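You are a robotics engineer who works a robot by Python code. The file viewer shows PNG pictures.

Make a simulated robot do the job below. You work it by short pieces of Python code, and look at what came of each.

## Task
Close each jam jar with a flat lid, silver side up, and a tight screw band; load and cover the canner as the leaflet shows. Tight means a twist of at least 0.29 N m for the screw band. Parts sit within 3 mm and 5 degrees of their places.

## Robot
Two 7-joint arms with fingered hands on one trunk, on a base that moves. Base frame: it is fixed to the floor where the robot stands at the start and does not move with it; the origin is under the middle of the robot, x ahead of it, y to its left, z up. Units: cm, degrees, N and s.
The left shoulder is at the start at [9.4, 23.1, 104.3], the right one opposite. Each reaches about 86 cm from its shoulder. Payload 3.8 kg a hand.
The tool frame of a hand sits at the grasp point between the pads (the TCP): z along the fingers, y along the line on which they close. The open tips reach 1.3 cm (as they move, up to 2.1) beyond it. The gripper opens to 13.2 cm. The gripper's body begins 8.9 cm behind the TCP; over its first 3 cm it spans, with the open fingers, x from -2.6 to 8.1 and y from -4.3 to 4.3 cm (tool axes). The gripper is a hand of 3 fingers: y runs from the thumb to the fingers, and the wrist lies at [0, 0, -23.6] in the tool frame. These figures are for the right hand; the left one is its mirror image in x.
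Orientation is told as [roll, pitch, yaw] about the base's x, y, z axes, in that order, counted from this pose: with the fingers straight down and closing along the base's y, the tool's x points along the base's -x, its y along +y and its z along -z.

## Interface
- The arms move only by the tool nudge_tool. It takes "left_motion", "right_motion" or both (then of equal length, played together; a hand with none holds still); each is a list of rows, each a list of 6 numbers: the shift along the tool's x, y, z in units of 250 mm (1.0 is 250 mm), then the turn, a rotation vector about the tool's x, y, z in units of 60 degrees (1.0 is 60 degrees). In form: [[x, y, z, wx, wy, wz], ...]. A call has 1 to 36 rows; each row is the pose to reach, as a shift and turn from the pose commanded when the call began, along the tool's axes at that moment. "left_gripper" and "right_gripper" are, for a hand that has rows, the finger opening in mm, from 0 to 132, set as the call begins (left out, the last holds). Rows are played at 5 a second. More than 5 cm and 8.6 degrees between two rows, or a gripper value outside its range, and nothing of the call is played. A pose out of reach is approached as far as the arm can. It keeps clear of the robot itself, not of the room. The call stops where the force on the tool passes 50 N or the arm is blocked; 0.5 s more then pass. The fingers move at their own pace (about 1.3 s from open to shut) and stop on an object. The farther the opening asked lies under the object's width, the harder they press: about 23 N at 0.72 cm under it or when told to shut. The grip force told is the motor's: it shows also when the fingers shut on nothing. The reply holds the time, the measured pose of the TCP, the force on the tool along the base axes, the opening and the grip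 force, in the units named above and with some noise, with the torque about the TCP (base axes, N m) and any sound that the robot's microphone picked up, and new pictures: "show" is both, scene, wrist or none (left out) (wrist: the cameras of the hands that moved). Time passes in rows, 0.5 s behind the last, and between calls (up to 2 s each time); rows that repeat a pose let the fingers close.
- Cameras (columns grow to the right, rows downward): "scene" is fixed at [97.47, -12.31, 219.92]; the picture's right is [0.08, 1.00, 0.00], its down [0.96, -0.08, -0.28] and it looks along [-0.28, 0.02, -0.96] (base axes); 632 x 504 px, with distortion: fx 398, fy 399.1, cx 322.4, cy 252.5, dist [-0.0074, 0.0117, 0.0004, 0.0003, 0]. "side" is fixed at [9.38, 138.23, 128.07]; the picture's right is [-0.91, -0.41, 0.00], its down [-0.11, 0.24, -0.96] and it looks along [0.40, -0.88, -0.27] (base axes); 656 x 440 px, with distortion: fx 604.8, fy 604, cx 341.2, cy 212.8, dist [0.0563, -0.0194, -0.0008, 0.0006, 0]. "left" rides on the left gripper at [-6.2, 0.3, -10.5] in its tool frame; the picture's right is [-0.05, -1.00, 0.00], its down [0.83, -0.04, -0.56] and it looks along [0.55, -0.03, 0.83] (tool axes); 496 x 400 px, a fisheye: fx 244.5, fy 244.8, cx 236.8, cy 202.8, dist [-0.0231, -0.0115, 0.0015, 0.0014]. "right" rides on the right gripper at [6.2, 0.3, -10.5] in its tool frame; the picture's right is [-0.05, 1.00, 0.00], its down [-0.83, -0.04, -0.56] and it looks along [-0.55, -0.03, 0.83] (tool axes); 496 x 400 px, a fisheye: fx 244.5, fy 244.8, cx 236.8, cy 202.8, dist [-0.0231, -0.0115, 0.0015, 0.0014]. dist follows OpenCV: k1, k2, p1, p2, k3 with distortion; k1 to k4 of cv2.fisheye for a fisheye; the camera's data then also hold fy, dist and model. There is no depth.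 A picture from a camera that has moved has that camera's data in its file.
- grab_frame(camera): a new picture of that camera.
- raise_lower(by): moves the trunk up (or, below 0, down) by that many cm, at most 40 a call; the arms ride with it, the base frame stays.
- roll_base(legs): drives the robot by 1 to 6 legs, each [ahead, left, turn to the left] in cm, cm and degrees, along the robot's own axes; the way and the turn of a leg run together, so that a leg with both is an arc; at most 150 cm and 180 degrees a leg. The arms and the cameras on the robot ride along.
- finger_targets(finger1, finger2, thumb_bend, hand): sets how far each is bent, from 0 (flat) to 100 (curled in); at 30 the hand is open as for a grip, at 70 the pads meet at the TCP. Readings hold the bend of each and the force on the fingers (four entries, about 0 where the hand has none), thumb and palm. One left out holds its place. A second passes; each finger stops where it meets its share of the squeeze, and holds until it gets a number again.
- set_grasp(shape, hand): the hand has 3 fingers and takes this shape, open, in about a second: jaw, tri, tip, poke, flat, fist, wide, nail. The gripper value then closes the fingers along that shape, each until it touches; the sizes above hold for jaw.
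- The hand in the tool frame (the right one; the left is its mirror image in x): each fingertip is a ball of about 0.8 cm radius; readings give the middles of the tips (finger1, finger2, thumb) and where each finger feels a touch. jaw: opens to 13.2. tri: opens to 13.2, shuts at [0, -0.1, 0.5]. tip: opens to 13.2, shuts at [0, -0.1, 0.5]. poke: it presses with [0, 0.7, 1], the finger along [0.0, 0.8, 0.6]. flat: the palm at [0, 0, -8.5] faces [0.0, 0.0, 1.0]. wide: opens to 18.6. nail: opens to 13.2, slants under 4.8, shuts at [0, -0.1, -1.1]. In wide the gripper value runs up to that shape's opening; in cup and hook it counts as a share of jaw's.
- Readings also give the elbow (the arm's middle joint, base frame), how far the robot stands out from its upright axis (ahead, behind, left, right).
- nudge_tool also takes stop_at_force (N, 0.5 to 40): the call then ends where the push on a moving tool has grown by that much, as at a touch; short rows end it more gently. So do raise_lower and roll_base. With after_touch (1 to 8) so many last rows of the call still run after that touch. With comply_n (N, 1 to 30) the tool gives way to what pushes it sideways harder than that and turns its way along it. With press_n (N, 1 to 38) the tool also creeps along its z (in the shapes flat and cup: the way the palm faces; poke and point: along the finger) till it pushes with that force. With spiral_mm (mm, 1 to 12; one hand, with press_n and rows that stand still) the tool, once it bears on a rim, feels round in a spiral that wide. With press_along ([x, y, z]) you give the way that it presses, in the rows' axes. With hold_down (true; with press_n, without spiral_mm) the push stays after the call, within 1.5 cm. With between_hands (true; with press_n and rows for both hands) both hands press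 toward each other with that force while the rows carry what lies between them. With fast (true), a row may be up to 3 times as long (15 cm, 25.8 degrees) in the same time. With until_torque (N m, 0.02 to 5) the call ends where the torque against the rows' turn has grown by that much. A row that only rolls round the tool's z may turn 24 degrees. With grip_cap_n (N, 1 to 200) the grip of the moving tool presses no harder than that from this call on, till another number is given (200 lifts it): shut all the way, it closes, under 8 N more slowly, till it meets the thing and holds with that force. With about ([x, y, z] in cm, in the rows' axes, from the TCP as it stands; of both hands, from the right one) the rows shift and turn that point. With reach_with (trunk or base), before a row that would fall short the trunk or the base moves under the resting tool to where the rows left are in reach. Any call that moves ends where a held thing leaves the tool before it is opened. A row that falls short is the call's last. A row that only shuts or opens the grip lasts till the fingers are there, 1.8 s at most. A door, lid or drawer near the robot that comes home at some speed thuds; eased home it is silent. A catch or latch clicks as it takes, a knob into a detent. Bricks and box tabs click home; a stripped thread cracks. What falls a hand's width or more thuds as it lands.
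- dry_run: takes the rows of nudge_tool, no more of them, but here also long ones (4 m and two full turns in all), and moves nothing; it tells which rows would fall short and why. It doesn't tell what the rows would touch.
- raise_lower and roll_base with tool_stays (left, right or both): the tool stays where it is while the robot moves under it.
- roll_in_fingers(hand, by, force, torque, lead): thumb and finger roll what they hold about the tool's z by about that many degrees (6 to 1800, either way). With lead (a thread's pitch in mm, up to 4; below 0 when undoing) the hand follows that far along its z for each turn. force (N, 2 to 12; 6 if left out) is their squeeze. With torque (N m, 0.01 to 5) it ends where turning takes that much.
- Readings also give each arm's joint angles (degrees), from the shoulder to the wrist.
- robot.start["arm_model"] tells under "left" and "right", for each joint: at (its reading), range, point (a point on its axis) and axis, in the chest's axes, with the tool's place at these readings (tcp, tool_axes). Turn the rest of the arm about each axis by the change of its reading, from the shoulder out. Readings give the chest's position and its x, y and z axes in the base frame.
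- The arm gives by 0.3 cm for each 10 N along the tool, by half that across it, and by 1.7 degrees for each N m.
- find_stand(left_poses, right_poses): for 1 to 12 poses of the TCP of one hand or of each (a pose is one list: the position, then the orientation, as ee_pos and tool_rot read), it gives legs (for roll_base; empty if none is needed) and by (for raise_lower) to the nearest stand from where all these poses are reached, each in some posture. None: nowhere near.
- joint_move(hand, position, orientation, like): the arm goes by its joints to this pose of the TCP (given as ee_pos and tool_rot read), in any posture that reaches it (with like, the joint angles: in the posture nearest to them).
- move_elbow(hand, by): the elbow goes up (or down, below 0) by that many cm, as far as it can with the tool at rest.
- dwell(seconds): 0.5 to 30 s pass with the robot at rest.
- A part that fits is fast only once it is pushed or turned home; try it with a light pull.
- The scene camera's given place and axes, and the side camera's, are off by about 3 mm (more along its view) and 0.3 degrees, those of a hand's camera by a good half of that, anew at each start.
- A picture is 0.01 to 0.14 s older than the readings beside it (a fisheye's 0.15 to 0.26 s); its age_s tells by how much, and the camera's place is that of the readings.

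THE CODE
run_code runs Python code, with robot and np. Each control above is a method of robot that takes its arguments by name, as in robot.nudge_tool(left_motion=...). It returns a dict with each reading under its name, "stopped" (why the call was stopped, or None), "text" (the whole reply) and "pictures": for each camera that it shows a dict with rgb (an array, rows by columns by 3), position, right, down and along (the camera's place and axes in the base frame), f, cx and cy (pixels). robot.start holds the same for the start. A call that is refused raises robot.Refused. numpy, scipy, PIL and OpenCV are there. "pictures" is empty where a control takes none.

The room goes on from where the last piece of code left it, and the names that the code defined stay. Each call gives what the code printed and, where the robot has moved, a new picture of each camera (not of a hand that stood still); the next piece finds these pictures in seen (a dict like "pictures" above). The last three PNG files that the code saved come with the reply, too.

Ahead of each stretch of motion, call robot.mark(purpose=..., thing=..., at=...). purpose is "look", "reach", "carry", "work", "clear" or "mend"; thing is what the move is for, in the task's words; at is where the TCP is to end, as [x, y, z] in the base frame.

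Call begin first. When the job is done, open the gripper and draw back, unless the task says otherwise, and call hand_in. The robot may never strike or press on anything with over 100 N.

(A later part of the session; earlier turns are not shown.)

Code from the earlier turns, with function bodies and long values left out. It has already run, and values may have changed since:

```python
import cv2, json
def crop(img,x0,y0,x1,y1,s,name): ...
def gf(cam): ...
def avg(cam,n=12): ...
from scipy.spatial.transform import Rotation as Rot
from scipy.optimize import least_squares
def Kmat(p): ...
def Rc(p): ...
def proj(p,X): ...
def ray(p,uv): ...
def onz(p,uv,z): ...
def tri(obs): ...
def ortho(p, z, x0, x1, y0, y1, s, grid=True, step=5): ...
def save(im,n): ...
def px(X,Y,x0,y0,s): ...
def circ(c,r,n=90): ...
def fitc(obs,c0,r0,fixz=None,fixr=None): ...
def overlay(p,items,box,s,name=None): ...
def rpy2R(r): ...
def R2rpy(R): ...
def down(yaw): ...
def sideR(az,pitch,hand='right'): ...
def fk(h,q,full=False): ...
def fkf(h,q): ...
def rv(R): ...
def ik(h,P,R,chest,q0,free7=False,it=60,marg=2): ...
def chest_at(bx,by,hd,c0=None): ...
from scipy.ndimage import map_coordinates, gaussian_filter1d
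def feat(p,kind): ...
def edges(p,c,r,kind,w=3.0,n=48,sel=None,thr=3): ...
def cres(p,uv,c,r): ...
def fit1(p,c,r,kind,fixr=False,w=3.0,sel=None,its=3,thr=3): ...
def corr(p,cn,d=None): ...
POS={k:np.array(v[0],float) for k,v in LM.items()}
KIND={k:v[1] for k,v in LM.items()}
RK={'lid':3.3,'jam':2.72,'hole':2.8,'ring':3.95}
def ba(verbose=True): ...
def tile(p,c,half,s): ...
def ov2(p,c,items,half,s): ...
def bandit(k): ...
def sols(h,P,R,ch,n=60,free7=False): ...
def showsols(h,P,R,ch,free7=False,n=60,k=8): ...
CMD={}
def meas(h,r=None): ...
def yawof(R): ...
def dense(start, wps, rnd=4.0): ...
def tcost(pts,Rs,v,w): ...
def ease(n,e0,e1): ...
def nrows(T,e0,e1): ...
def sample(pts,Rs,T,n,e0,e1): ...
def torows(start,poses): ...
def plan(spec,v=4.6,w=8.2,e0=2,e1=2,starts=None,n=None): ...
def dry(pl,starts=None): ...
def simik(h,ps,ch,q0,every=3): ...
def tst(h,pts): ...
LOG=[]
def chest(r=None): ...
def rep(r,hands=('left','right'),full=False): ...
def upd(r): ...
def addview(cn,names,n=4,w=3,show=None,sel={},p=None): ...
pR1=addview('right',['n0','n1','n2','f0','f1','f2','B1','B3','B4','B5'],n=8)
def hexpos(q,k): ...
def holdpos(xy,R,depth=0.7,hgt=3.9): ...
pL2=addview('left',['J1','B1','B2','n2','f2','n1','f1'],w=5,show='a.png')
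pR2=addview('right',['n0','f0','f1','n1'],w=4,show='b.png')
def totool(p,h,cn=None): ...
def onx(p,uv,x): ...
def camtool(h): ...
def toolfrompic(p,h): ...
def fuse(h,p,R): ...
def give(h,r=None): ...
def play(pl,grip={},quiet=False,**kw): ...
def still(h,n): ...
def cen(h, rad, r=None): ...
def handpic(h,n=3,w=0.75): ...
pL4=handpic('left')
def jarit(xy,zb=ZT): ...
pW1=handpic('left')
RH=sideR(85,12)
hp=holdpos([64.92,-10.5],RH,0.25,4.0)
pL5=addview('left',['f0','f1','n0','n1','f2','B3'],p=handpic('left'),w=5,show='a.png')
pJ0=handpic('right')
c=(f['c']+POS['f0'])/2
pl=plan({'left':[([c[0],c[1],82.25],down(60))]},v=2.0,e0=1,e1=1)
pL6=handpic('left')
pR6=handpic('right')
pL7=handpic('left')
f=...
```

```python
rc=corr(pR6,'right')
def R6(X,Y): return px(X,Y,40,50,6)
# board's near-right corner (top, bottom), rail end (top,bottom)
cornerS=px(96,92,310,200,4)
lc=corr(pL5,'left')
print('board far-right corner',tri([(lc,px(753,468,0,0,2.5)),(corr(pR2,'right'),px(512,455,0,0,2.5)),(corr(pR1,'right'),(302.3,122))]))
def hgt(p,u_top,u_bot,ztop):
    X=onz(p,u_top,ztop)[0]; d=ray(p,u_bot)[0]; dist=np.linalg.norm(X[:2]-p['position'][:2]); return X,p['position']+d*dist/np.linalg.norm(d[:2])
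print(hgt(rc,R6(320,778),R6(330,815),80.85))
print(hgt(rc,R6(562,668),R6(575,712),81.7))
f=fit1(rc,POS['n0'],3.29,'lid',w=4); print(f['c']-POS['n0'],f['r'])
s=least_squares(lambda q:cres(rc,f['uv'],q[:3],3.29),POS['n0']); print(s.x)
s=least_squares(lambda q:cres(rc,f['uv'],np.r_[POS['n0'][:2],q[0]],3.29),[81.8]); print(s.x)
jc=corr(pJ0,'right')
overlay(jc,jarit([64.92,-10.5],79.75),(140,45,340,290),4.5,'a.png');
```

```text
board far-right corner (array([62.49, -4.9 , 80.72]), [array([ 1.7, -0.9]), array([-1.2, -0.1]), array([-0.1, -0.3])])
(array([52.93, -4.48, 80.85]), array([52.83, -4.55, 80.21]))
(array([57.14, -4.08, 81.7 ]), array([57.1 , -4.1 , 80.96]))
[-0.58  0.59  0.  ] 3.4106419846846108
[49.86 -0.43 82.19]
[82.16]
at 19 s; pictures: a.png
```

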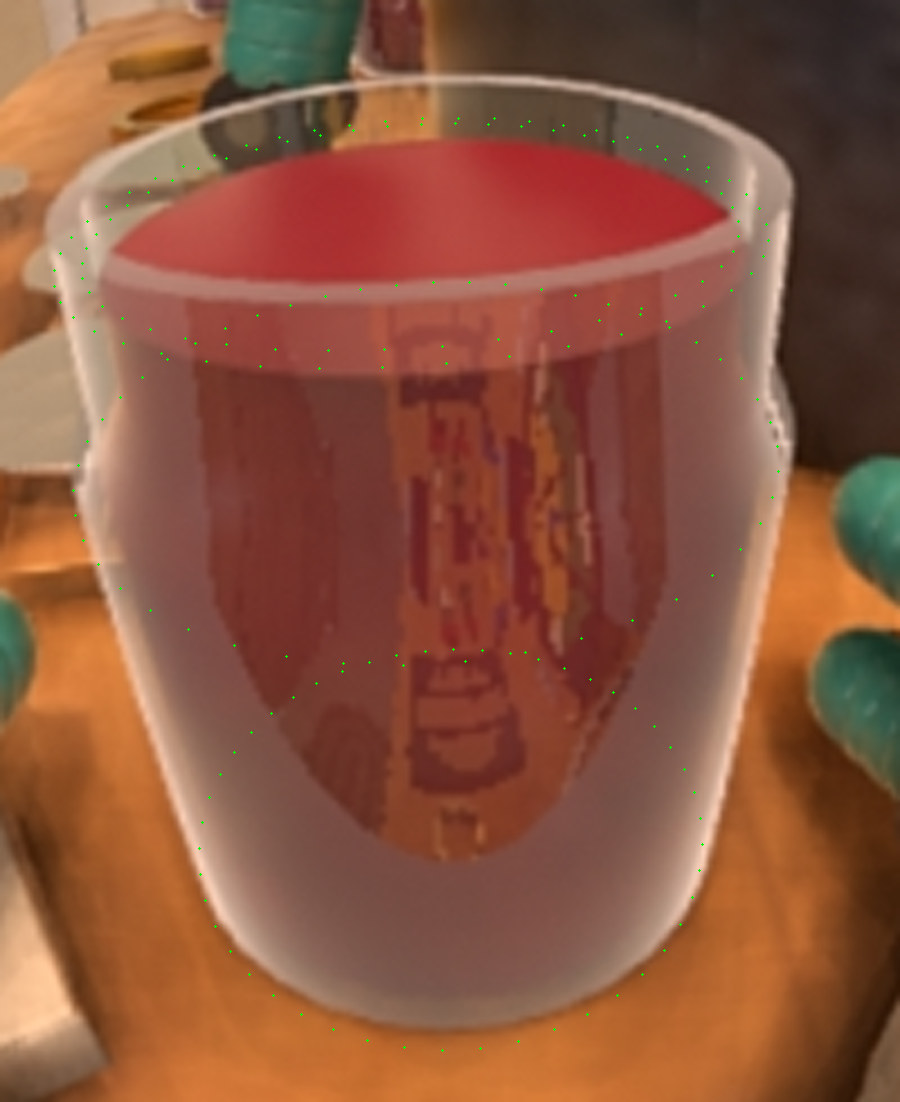

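```python
for p in (pL2,pR2,pL5): p['sig']=6
addview('right',['n0','n1'],p=pJ0,w=7); addview('left',['B1','n2','f2'],p=pL4,w=4); addview('left',['n0','f1'],p=pW1,w=4)
ba()
robot.mark(purpose='reach',thing='flat lid',at=[59.07,-0.15,82.33])
pl={'left':[(np.array([59.07,-0.15,82.33]),CMD['left'][1])]*5,'right':still('right',5)}
r=play(pl,grip={'left':58,'right':58})
```

```text
n0 right rejected (array([49.36,  0.3 , 81.84]), np.float64(3.46), 38)
n1 right d [-0.35  0.69] r 3.25 27 0.33
B1 left d [ 0.04 -0.08] r 2.77 48 0.13
n2 left d [-0.04 -0.14] r 3.33 48 0.21
f2 left d [ 0.04 -0.14] r 3.3 48 0.21
n0 left d [-0.03  0.1 ] r 3.36 33 0.27
f1 left d [-0.13  0.04] r 3.39 25 0.16
scene [ 0.14  0.05 -0.37  0.04  0.18 -0.07]
side [-0.09  0.02 -0.02 -0.06 -0.21  0.03]
left [ 0.12  0.05  0.13 -0.04 -0.07  0.05]
right [ 0.1   0.09 -0.22 -0.15  0.18  0.06]
hole z 81.48+-0.11 r 2.74
jam z 88.74+-0.47 r 2.74
lid z 81.86+-0.11 r 3.29
B1 [58.84 25.42]+-0.10; B2 [61.54 52.66]+-0.13; B3 [ 50.33 -15.68]+-0.10; B4 [ 58.93 -22.02]+-0.10; B5 [ 54.28 -35.32]+-0.13; B6 [ 88.29 -70.83]+-0.22; J1 [52.75 35.19]+-0.23; J2 [69.13 34.89]+-0.24; J3 [58.18 64.22]+-0.33; J4 [ 47.59 -78.9 ]+-0.35; J5 [ 62.55 -88.64]+-0.39; J6 [ 78.64 -71.41]+-0.31; f0 [59.12 -0.08]+-0.09; f1 [59.09  7.77]+-0.09; f2 [59.02 16.38]+-0.10; n0 [49.95 -0.24]+-0.09; n1 [50.38  7.55]+-0.09; n2 [50.59 16.37]+-0.10
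rms 0.197
t 21.5 stopped: None
  L [59.05 -0.11 82.3 ] [-0.2, -0.1, 59.9] err [-0.02  0.04 -0.03] [-0.  -0.2 -0.1] F [-0.1, 0.0, -1.0] T [0.02, 0.01, 0.02]
    open 5.93 grip 3.4 ff [2.0, 1.2] [2.8, 0.1] tips [[-1.25, 3.8, 0.59], [1.18, 3.76, 0.55], [-0.03, -3.91, 0.4]] q [142, 59, -101, 130, -77, 68, 65] elb [58, 28, 117]
  R [ 64.84 -10.68  83.51] [1.2, 77.9, -94.1] err [-0.04  0.04 -0.07] [-0.1 -0.2 -0.2] F [0.9, -0.6, 0.4] T [-0.02, -0.03, -0.02]
    open 6.25 grip 16.4 ff [8.6, 9.2] [16.9, 0.0] tips [[1.19, 3.82, 0.52], [-1.15, 3.82, 0.49], [-0.06, -4.26, 0.42]] q [63, 73, -48, 123, 141, -22, 14] elb [47, -59, 92]
   * left_mean force : [0.12, -0.07, 0.08]
   * left_touch : [[-1.02, 3.17, 0.58], [0.86, 3.09, 0.49], [0.09, -3.11, 0.38]]
   * right_mean force : [1.18, 0.2, -0.01]
   * right_touch : [[1.05, 3.27, 0.44], [-1.2, 3.27, 0.5], [0.02, -3.52, 0.44]]
   * left joints allow a turn about the tool's z of : [240.0, -120.0]
   * right joints allow a turn about the tool's z of : [180.0, -210.0]
at 22 s; pictures: scene, right, left, side
```

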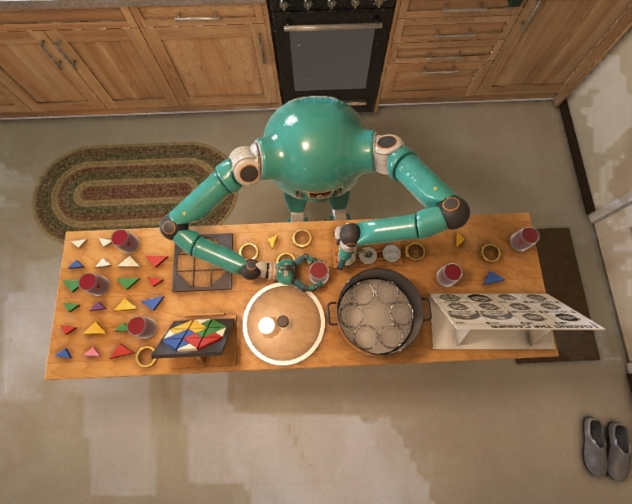

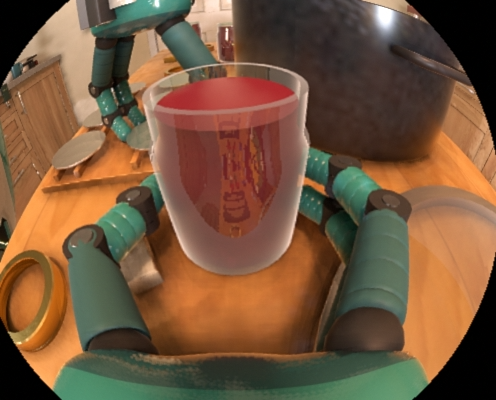

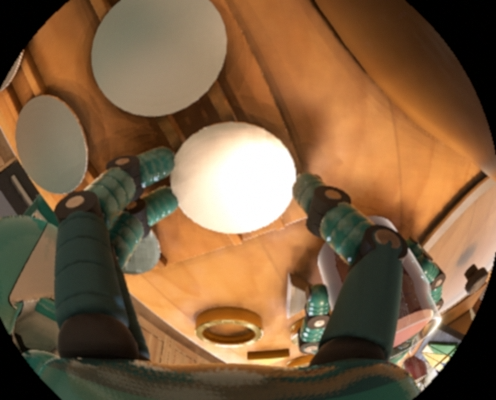

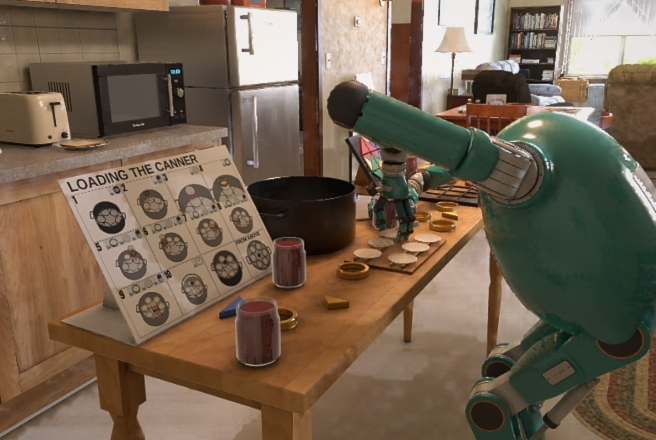

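```python
def sdist(p,uv,c,r):
    X=onz(p,uv,c[2]); s=np.sign(np.linalg.norm(X[:,:2]-c[:2],axis=1)-r); return s*np.abs(cres(p,uv,c,r))
def cedges(p,c,r,w,n=72,keep=None,thr=6):
    im=p['rgbf']; C=circ(c,r,n); U=proj(p,C); U2=proj(p,circ(c,r*1.02,n))
    Tn=np.roll(U,-1,0)-np.roll(U,1,0); N=np.stack([Tn[:,1],-Tn[:,0]],1); N/=np.linalg.norm(N,axis=1,keepdims=True); N*=np.sign(np.sum(N*(U2-U),1))[:,None]
    ts=np.arange(-w-1.5,w+1.51,0.1); out=[]
    kp=keep(U) if keep else np.ones(n,bool)
    for i in np.where(kp)[0]:
        Q=U[i]+ts[:,None]*N[i]
        if Q.min()<1 or Q[:,0].max()>im.shape[1]-2 or Q[:,1].max()>im.shape[0]-2: continue
        v=np.stack([map_coordinates(im[...,k],[Q[:,1],Q[:,0]],order=1) for k in range(3)],1)
        red=(v[:,0]-v[:,1])/(v[:,0]+v[:,1]+20)*200
        d=-gaussian_filter1d(red,5,order=1)[15:-15]*10; k=np.argmax(d)
        if 0<k<len(d)-1 and d[k]>thr: out.append(Q[k+15])
    return np.array(out).reshape(-1,2)
JG=dict(rin=2.9,dj=0.75,rj=2.85)
def jamedges(p,c,w,G=None):
    G=G or JG; c=np.array(c,float); cj=c-[0,0,G['dj']]
    a=cedges(p,cj,G['rj'],w,keep=lambda U:sdist(p,U,c,G['rin'])<-2.5)
    b=cedges(p,c,G['rin'],w,keep=lambda U:sdist(p,U,cj,G['rj'])<-2.5)
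    return a,b
def jamres(p,e,c,G):
    c=np.array(c,float); return np.r_[cres(p,e[0],c-[0,0,G['dj']],G['rj']) if len(e[0]) else [],cres(p,e[1],c,G['rin']) if len(e[1]) else []]
views=[(corr(pW1,'left'),[64.92,-10.5,88.8]),(corr(pJ0,'right'),[64.92,-10.5,89.1]),(corr(pL4,'left'),[52.6,35.39,88.8])]
x=np.r_[np.ravel([v[1] for v in views]),JG['rin'],JG['dj'],JG['rj']]
for w in (6,3,2):
    G=dict(rin=x[9],dj=x[10],rj=x[11]); E=[jamedges(v[0],x[3*i:3*i+3],w,G) for i,v in enumerate(views)]
    s=least_squares(lambda q:np.r_[np.concatenate([jamres(v[0],E[i],q[3*i:3*i+3],dict(rin=q[9],dj=q[10],rj=q[11])) for i,v in enumerate(views)]),(q[0:2]-q[3:5])/0.3,(q[2]-q[8])/.2],x,loss='cauchy',f_scale=0.4); x=s.x
    print(x,[(len(a),len(b)) for a,b in E],np.median(np.abs(s.fun)))
def drawpts(im,uv,box,s,col=(0,255,255)):
    for u in (uv-box[:2]+.5)*s-.5: cv2.circle(im,(int(round(u[0])),int(round(u[1]))),1,col,-1)
ims=[]
for i,box in ((0,np.array([155,110,315,260])),(1,np.array([140,40,330,140]))):
    c=x[3*i:3*i+3]; im=overlay(views[i][0],[(c,x[9]),(c,3.17),(c-[0,0,x[10]],x[11])],box,6); drawpts(im,np.vstack(E[i]),box,6); save(im,'ab'[i]+'.png')
pL8=handpic('left',w=1.0); pJ1=handpic('right')
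```

```text
[ 64.92 -10.46  88.83  65.09 -10.51  89.1   52.56  35.37  88.88   2.88
   0.67   2.83] [(41, 13), (32, 19), (41, 13)] 0.13012590602672153
[ 64.95 -10.46  88.87  65.09 -10.51  89.1   52.58  35.37  88.91   2.87
   0.66   2.82] [(41, 12), (33, 20), (41, 12)] 0.10083380792143629
[ 64.95 -10.46  88.87  65.09 -10.51  89.1   52.58  35.37  88.91   2.87
   0.66   2.82] [(41, 11), (33, 20), (41, 12)] 0.102235524423031
at 22 s; pictures: a.png, b.png
```

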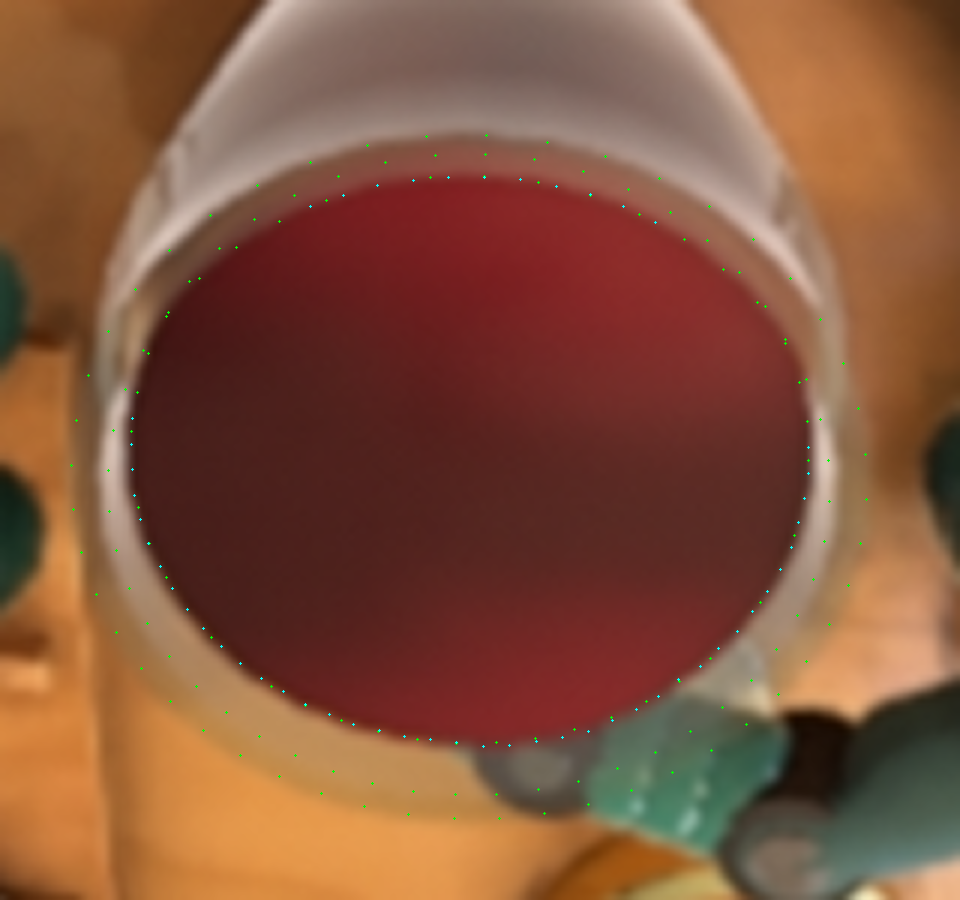

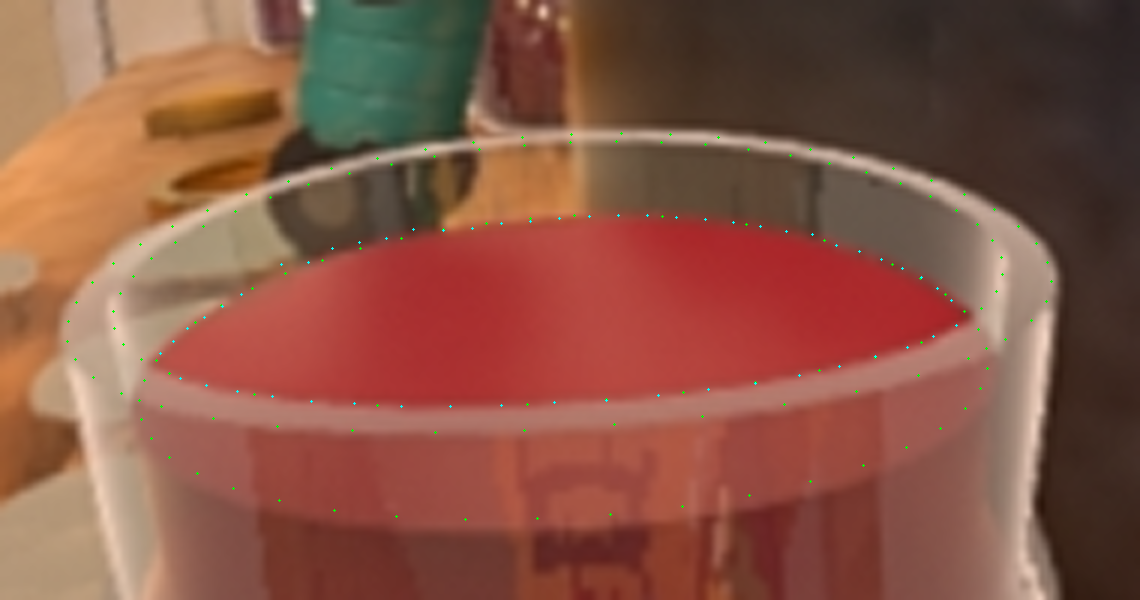

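```python
JG=dict(rin=2.87,dj=0.66,rj=2.82); ZJ=88.88; ZT=79.95
def fitjar(p,c0,fixz=None,ws=(10,5,2)):
    c=np.array(c0,float)
    for w in ws:
        e=jamedges(p,c,w)
        s=least_squares(lambda q:np.r_[jamres(p,e,q,JG),0 if fixz is None else (q[2]-fixz)/0.02],c,loss='cauchy',f_scale=0.4); c=s.x
    return c,(len(e[0]),len(e[1])),round(float(np.median(np.abs(s.fun))),2)
def intool(p,h):
    P_,R_=p['tool']; q=dict(corr(p,h)); F=np.diag([-1.,1,-1])   # flipped so that z is up
    q['position']=F@R_.T@(q['position']-P_)
    for k in('right','down','along'): q[k]=F@R_.T@q[k]
    return q
def held(p,kind,r,c0=(0,0,-0.5),h='left',ws=(8,4,2),show=None):
    # centre of a held ring/disc: [-x_tool, y_tool, -z_tool] (= base axes at yaw 0)
    q=intool(p,h); c=np.array(c0,float)
    sel=(lambda a:not(55<a<125 or 245<a<295)) if kind!='hole' else None
    for w in ws:
        uv=edges(q,c,r,kind,w,n=72,sel=sel,thr=1.5)
        s=least_squares(lambda x:cres(q,uv,x,r),c,loss='cauchy',f_scale=0.3); c=s.x
    if show:
        box=np.array([140,95,330,265]); im=overlay(q,[(c,r)],box,5); drawpts(im,uv,box,5); save(im,show)
    return c,len(uv),round(float(np.median(np.abs(s.fun))),2)
pJ1b=dict(pJ1)
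for k in('position','right','down','along'): pJ1b[k]=pJ0[k]
print(fitjar(corr(pJ1,'right'),[64.8,-10.5,89.1]),fitjar(corr(pJ1b,'right'),[64.8,-10.5,89.1]))
print(held(pL8,'lid',3.29,show='a.png'))
print(fitjar(intool(pW1,'left'),[0,0,0.7]))
```

```text
(array([ 64.77, -10.52,  89.05]), (34, 20), 0.2) (array([ 64.78, -10.54,  89.07]), (34, 20), 0.2)
(array([-0.03,  0.09, -0.49]), 50, 0.19)
(array([-0.06,  0.07,  0.68]), (41, 11), 0.11)
at 22 s; pictures: a.png
```

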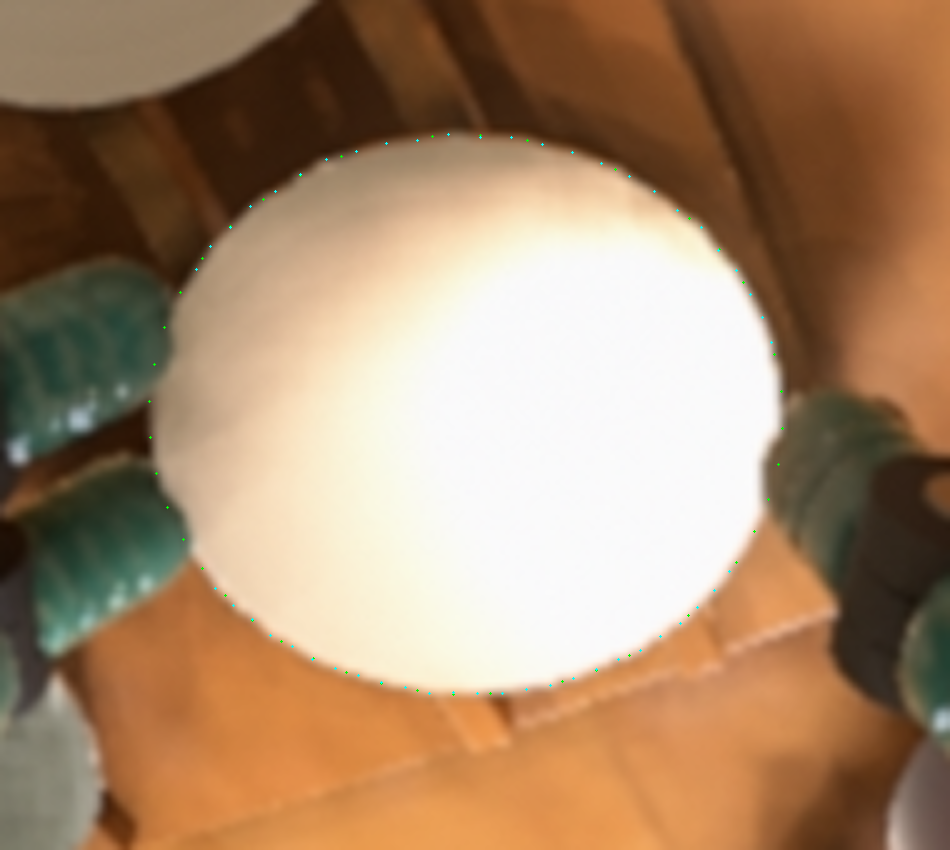

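```python
def Rz(y): return Rot.from_euler('z',y,degrees=True).as_matrix()
def settle(pl,k=1): return {h:ps+[ps[-1]]*k for h,ps in pl.items()}
JC=np.array([64.64,-10.48,ZJ]); LH=np.array([-0.03,0.09,-0.49])
tgt=JC+[0,0,0.08]-Rz(90)@LH
robot.mark(purpose='carry',thing='flat lid',at=[float(x) for x in tgt])
p0=CMD['left'][0]
pl=settle(plan({'left':[([p0[0],p0[1],93],None,3.5),([tgt[0],tgt[1],93],down(90),2.5),(tgt+[0,0,1.2],down(90))]},v=3.5,e0=2,e1=3))
print(dry(pl).split('\n')[0],len(pl['left']))
r=play(pl)
pL9=handpic('left',w=1.0); pJ2=handpic('right')
hl=held(pL9,'lid',3.29,show='a.png'); print(hl, CMD['left'][0]+Rz(90)@hl[0])
print(fitjar(corr(pJ2,'right'),[64.8,-10.5,89.1]))
crop(pJ2['rgb'],90,0,390,160,5,'b.png')
```

```text
every row is in reach 10
t 24.0 stopped: None
  L [ 64.62 -10.5   90.77] [0.1, 0.1, 90.0] err [-0.11 -0.05  0.12] [-0.1  0.1 -0. ] F [0.7, 0.0, -0.1] T [-0.01, 0.0, 0.01]
    open 5.85 grip 2.7 ff [2.4, 1.5] [3.7, 0.0] tips [[-1.29, 3.66, 0.52], [1.25, 3.7, 0.54], [-0.03, -3.91, 0.4]] q [151, 43, -98, 103, -60, 75, 84] elb [59, 18, 121]
   * left_touch : [[-0.96, 3.04, 0.48], [0.86, 3.12, 0.48], [-0.01, -3.23, 0.38]]
   * right_touch : [[1.05, 3.23, 0.52], [-1.23, 3.33, 0.47], [-0.03, -3.8, 0.38]]
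   * left joints allow a turn about the tool's z of : [260.0, -100.0]
(array([-0.12,  0.06, -0.59]), 50, 0.12) [ 64.65 -10.58  90.08]
(array([ 64.62, -10.68,  89.1 ]), (15, 7), 0.19)
at 24 s; pictures: scene, left, side, a.png, b.png
```

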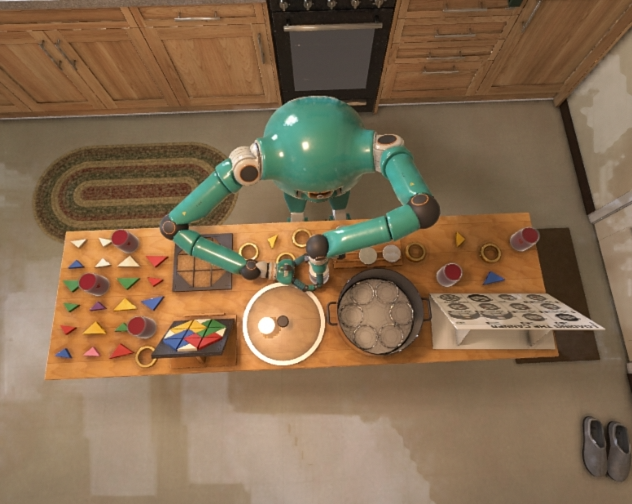

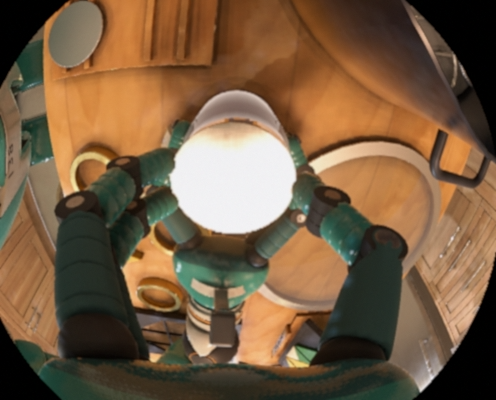

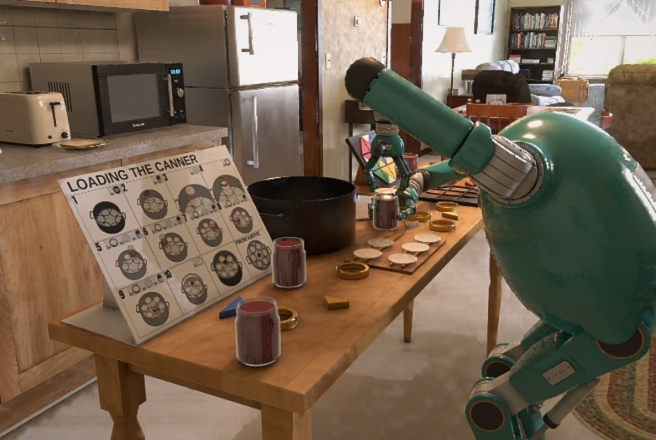

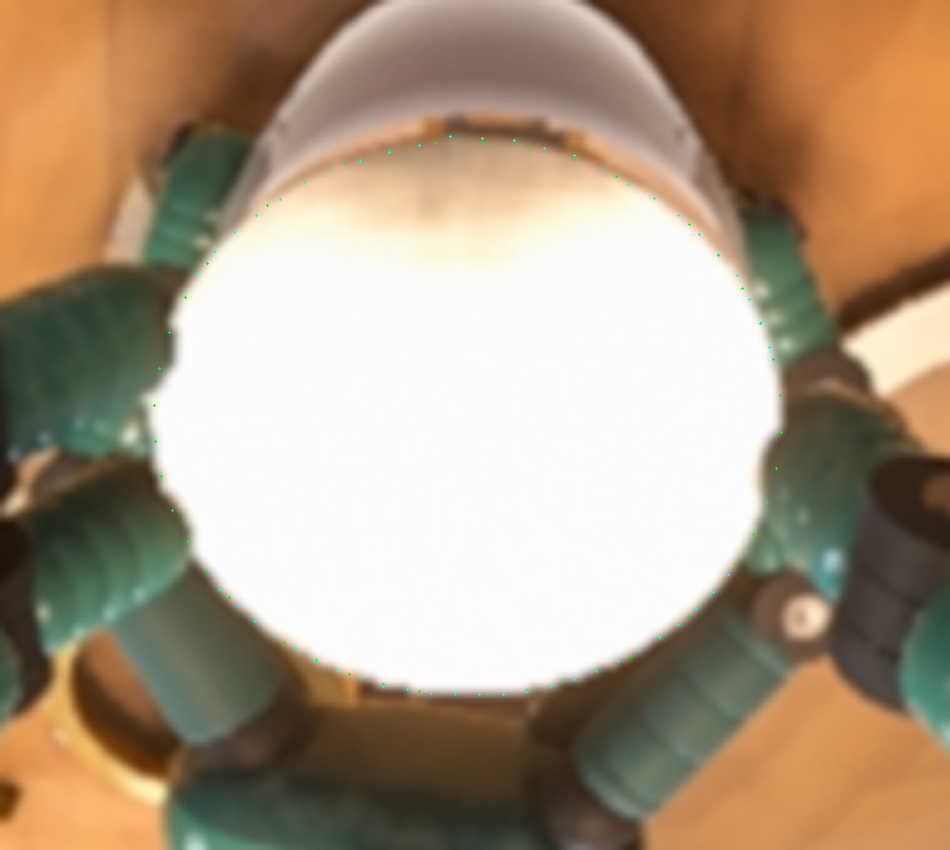

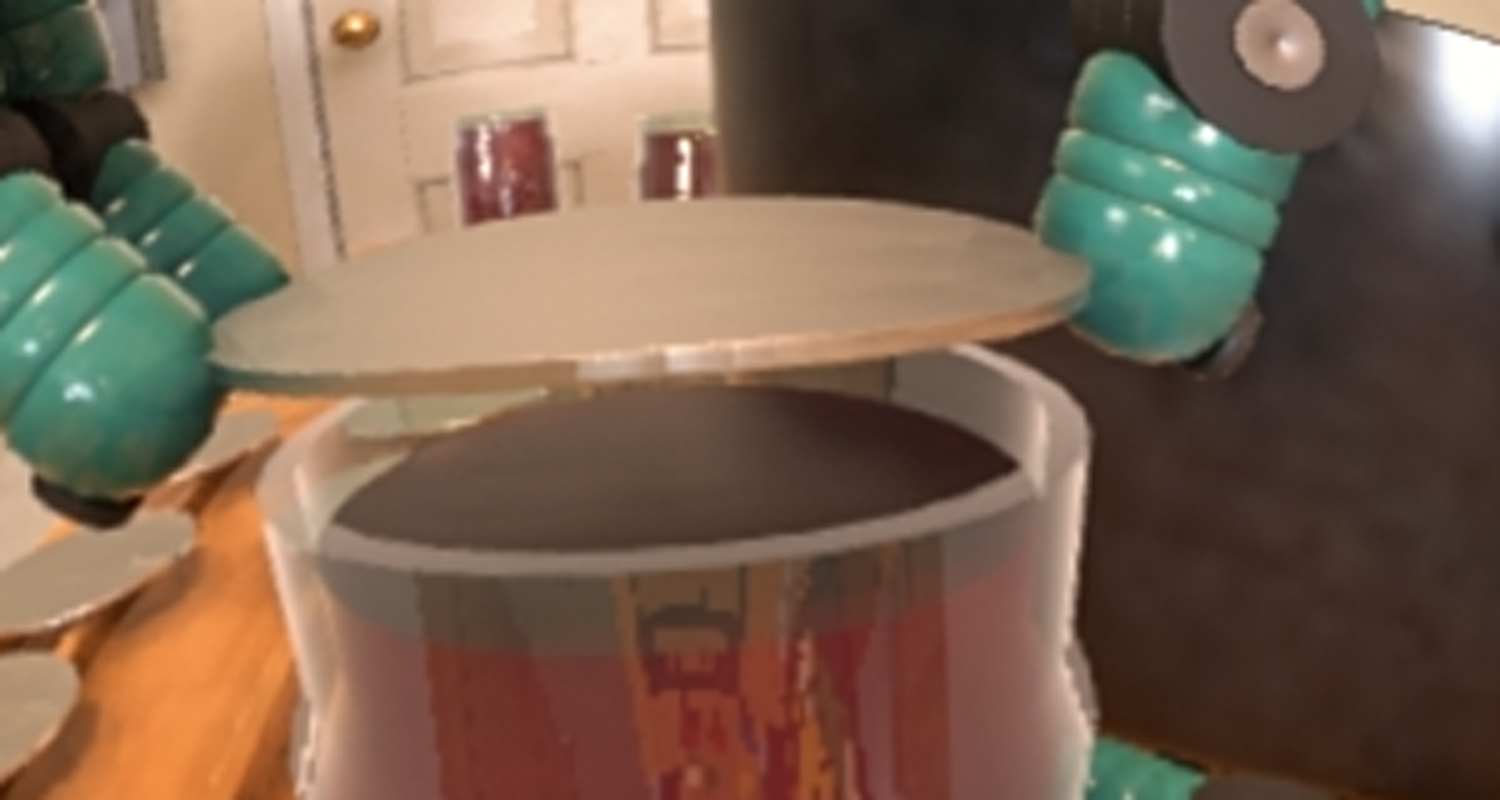

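```python
rc=corr(pJ2,'right')
def Q(l): return np.array([px(a,b,90,0,5) for a,b in l])
top=Q([(310,268),(450,228),(600,205),(750,197),(900,204),(1020,230),(212,338),(1091,268)])
bot=Q([(300,393),(500,388),(700,373),(900,350),(1030,327)])
s=least_squares(lambda q:np.r_[cres(rc,top,q[:3],3.29),cres(rc,bot,q[:3]-[0,0,q[3]],3.29),(q[3]-0.15)/0.05],[64.8,-10.5,90.4,0.15]); print('lid',s.x,s.fun.round(1))
o=Q([(257,485),(1091,435),(400,567),(550,576),(700,570),(850,552),(1000,510),(300,430),(1040,378)]); i=Q([(400,541),(550,551),(700,545),(850,523),(1000,473)])
s2=least_squares(lambda q:np.r_[cres(rc,o,q[:3],3.2),cres(rc,i,q[:3],2.87)],[64.8,-10.5,89.1]); print('jar',s2.x,s2.fun.round(1))
lc=corr(pL9,'left')
rim=np.array([px(a,b,140,95,5) for a,b in [(250,205),(300,163),(380,128),(470,113),(560,121),(640,155),(705,210)]])
print(least_squares(lambda q:cres(lc,rim,np.r_[q,ZJ],3.2),[64.6,-10.5]).x)
```

```text
lid [ 64.66 -10.28  90.31   0.17] [-1.1 -0.6 -0.1  0.2  0.1  0.7  0.2 -0.1  0.1 -0.1 -0.3  0.1 -0.   0.3]
jar [ 64.73 -10.54  89.06] [-0.1 -0.4  0.6  0.1 -0.4 -0.7 -0.  -0.2  0.7  0.2  0.2 -0.1  0.   0.6]
[ 64.74 -10.46]
at 24 s; pictures: none, as the robot has not moved
```

```python
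p0=CMD['left'][0]
pl=settle(plan({'left':[(p0+[0.08,-0.02,-1.2],down(90))]},v=0.5,e0=0,e1=1))
r=play(pl)
pJ3=handpic('right'); crop(pJ3['rgb'],90,0,390,160,5,'b.png')
```

```text
t 25.3 stopped: None
  L [ 64.78 -10.56  89.39] [0.1, 0.1, 90.0] err [-0.01 -0.08 -0.08] [-0.1  0.1 -0. ] F [-0.3, -0.1, 0.7] T [0.0, 0.02, -0.02]
    open 5.92 grip 3.3 ff [2.1, 1.6] [3.6, 0.0] tips [[-1.29, 3.66, 0.52], [1.25, 3.7, 0.54], [-0.03, -3.91, 0.4]] q [150, 42, -99, 104, -61, 73, 84] elb [59, 18, 120]
   * left_touch : [[-1.01, 3.12, 0.54], [0.91, 3.07, 0.53], [-0.02, -3.08, 0.46]]
   * right_touch : [[1.09, 3.2, 0.51], [-1.17, 3.24, 0.48], [-0.01, -3.71, 0.39]]
   * left joints allow a turn about the tool's z of : [260.0, -100.0]
at 25 s; pictures: scene, left, side, b.png
```

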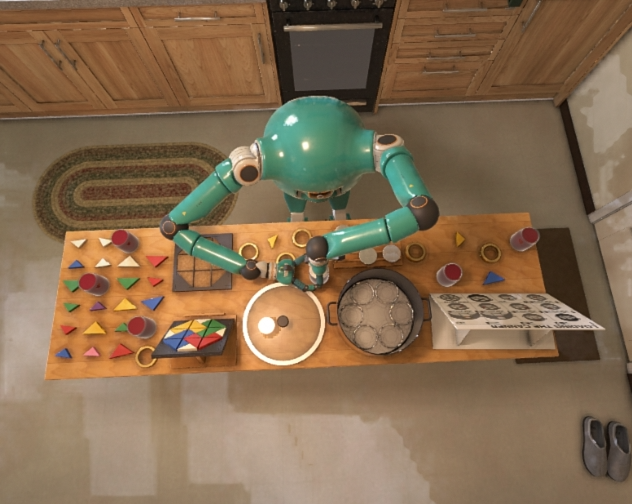

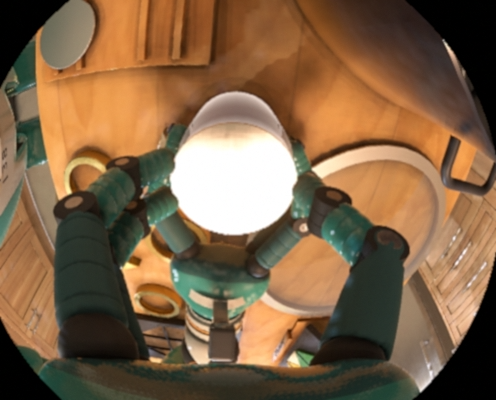

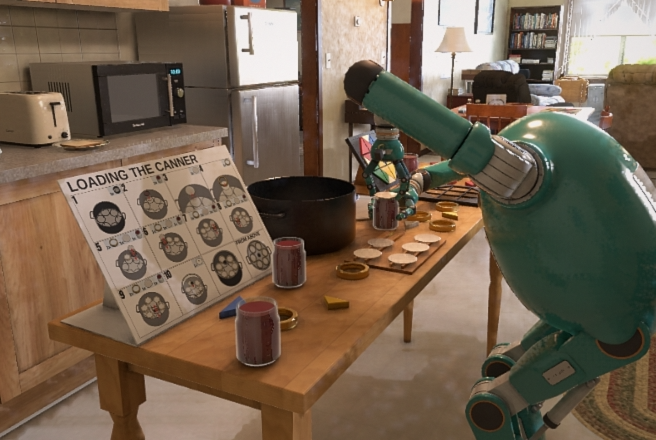

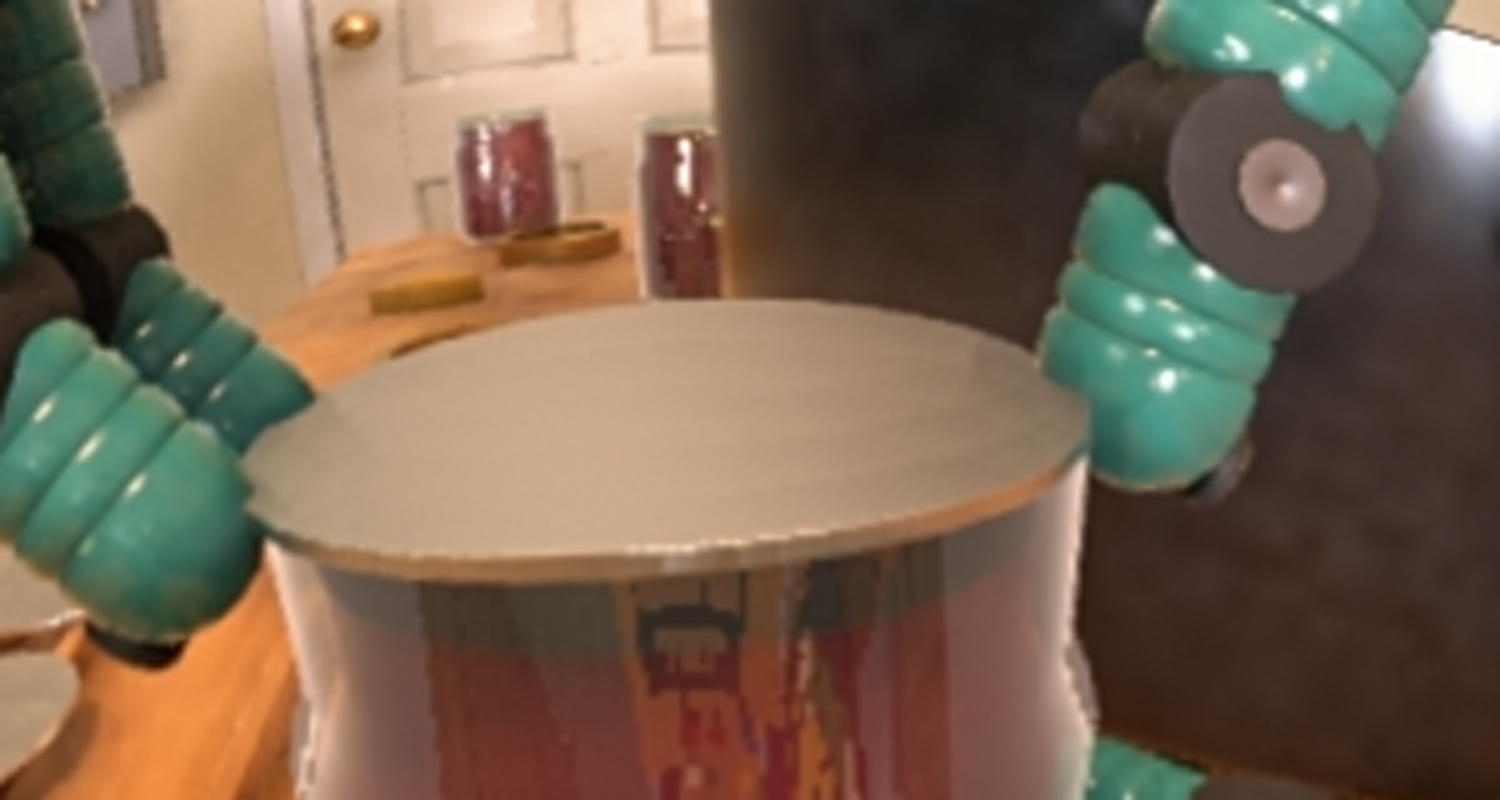

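```python
robot.mark(purpose='clear',thing='flat lid',at=[float(x) for x in CMD['left'][0]])
r=play({'left':still('left',1)},grip={'left':82},quiet=True)
c=POS['B1']; p0=CMD['left'][0]
robot.mark(purpose='reach',thing='screw band',at=[float(c[0]),float(c[1]),81.55])
pl=settle(plan({'left':[([p0[0],p0[1],93],None,2.5),([60.5,6,92.5],None,8),([c[0],c[1],89],None,3.5),([c[0],c[1],84.5],down(120))]}))
print(dry(pl).split('\n')[0],len(pl['left']))
r=play(pl)
pJ4=handpic('right'); crop(pJ4['rgb'],90,0,390,160,5,'b.png')
RK['lid']=3.27
pL10=addview('left',['B1','f2','n2'],p=handpic('left'),w=6,show='a.png')
```

```text
every row is in reach 13
t 29.3 stopped: None
  L [58.74 25.38 84.64] [-0.2, -0.2, 119.9] err [-0.1  -0.04  0.14] [ 0.3 -0.1 -0.1] F [-0.5, 1.4, -0.2] T [0.01, -0.02, 0.01]
    open 7.98 grip 0.0 ff [0.0, 0.0] [0.0, 0.0] tips [[-1.24, 4.92, 0.51], [1.22, 4.98, 0.47], [0.04, -4.98, 0.43]] q [138, 111, -104, 134, -78, 83, 80] elb [37, 46, 112]
   * right_touch : [[1.11, 3.14, 0.61], [-1.19, 3.28, 0.45], [-0.03, -3.7, 0.41]]
   * left joints allow a turn about the tool's z of : [250.0, -90.0]
B1 left d [-0.12 -0.09] r 2.7 48 0.15
f2 left d [-0.12  0.11] r 3.21 48 0.24
n2 left rejected (array([50.66, 16.41, 81.86]), np.float64(3.23), 16)
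at 29 s; pictures: scene, left, side, b.png, a.png
```

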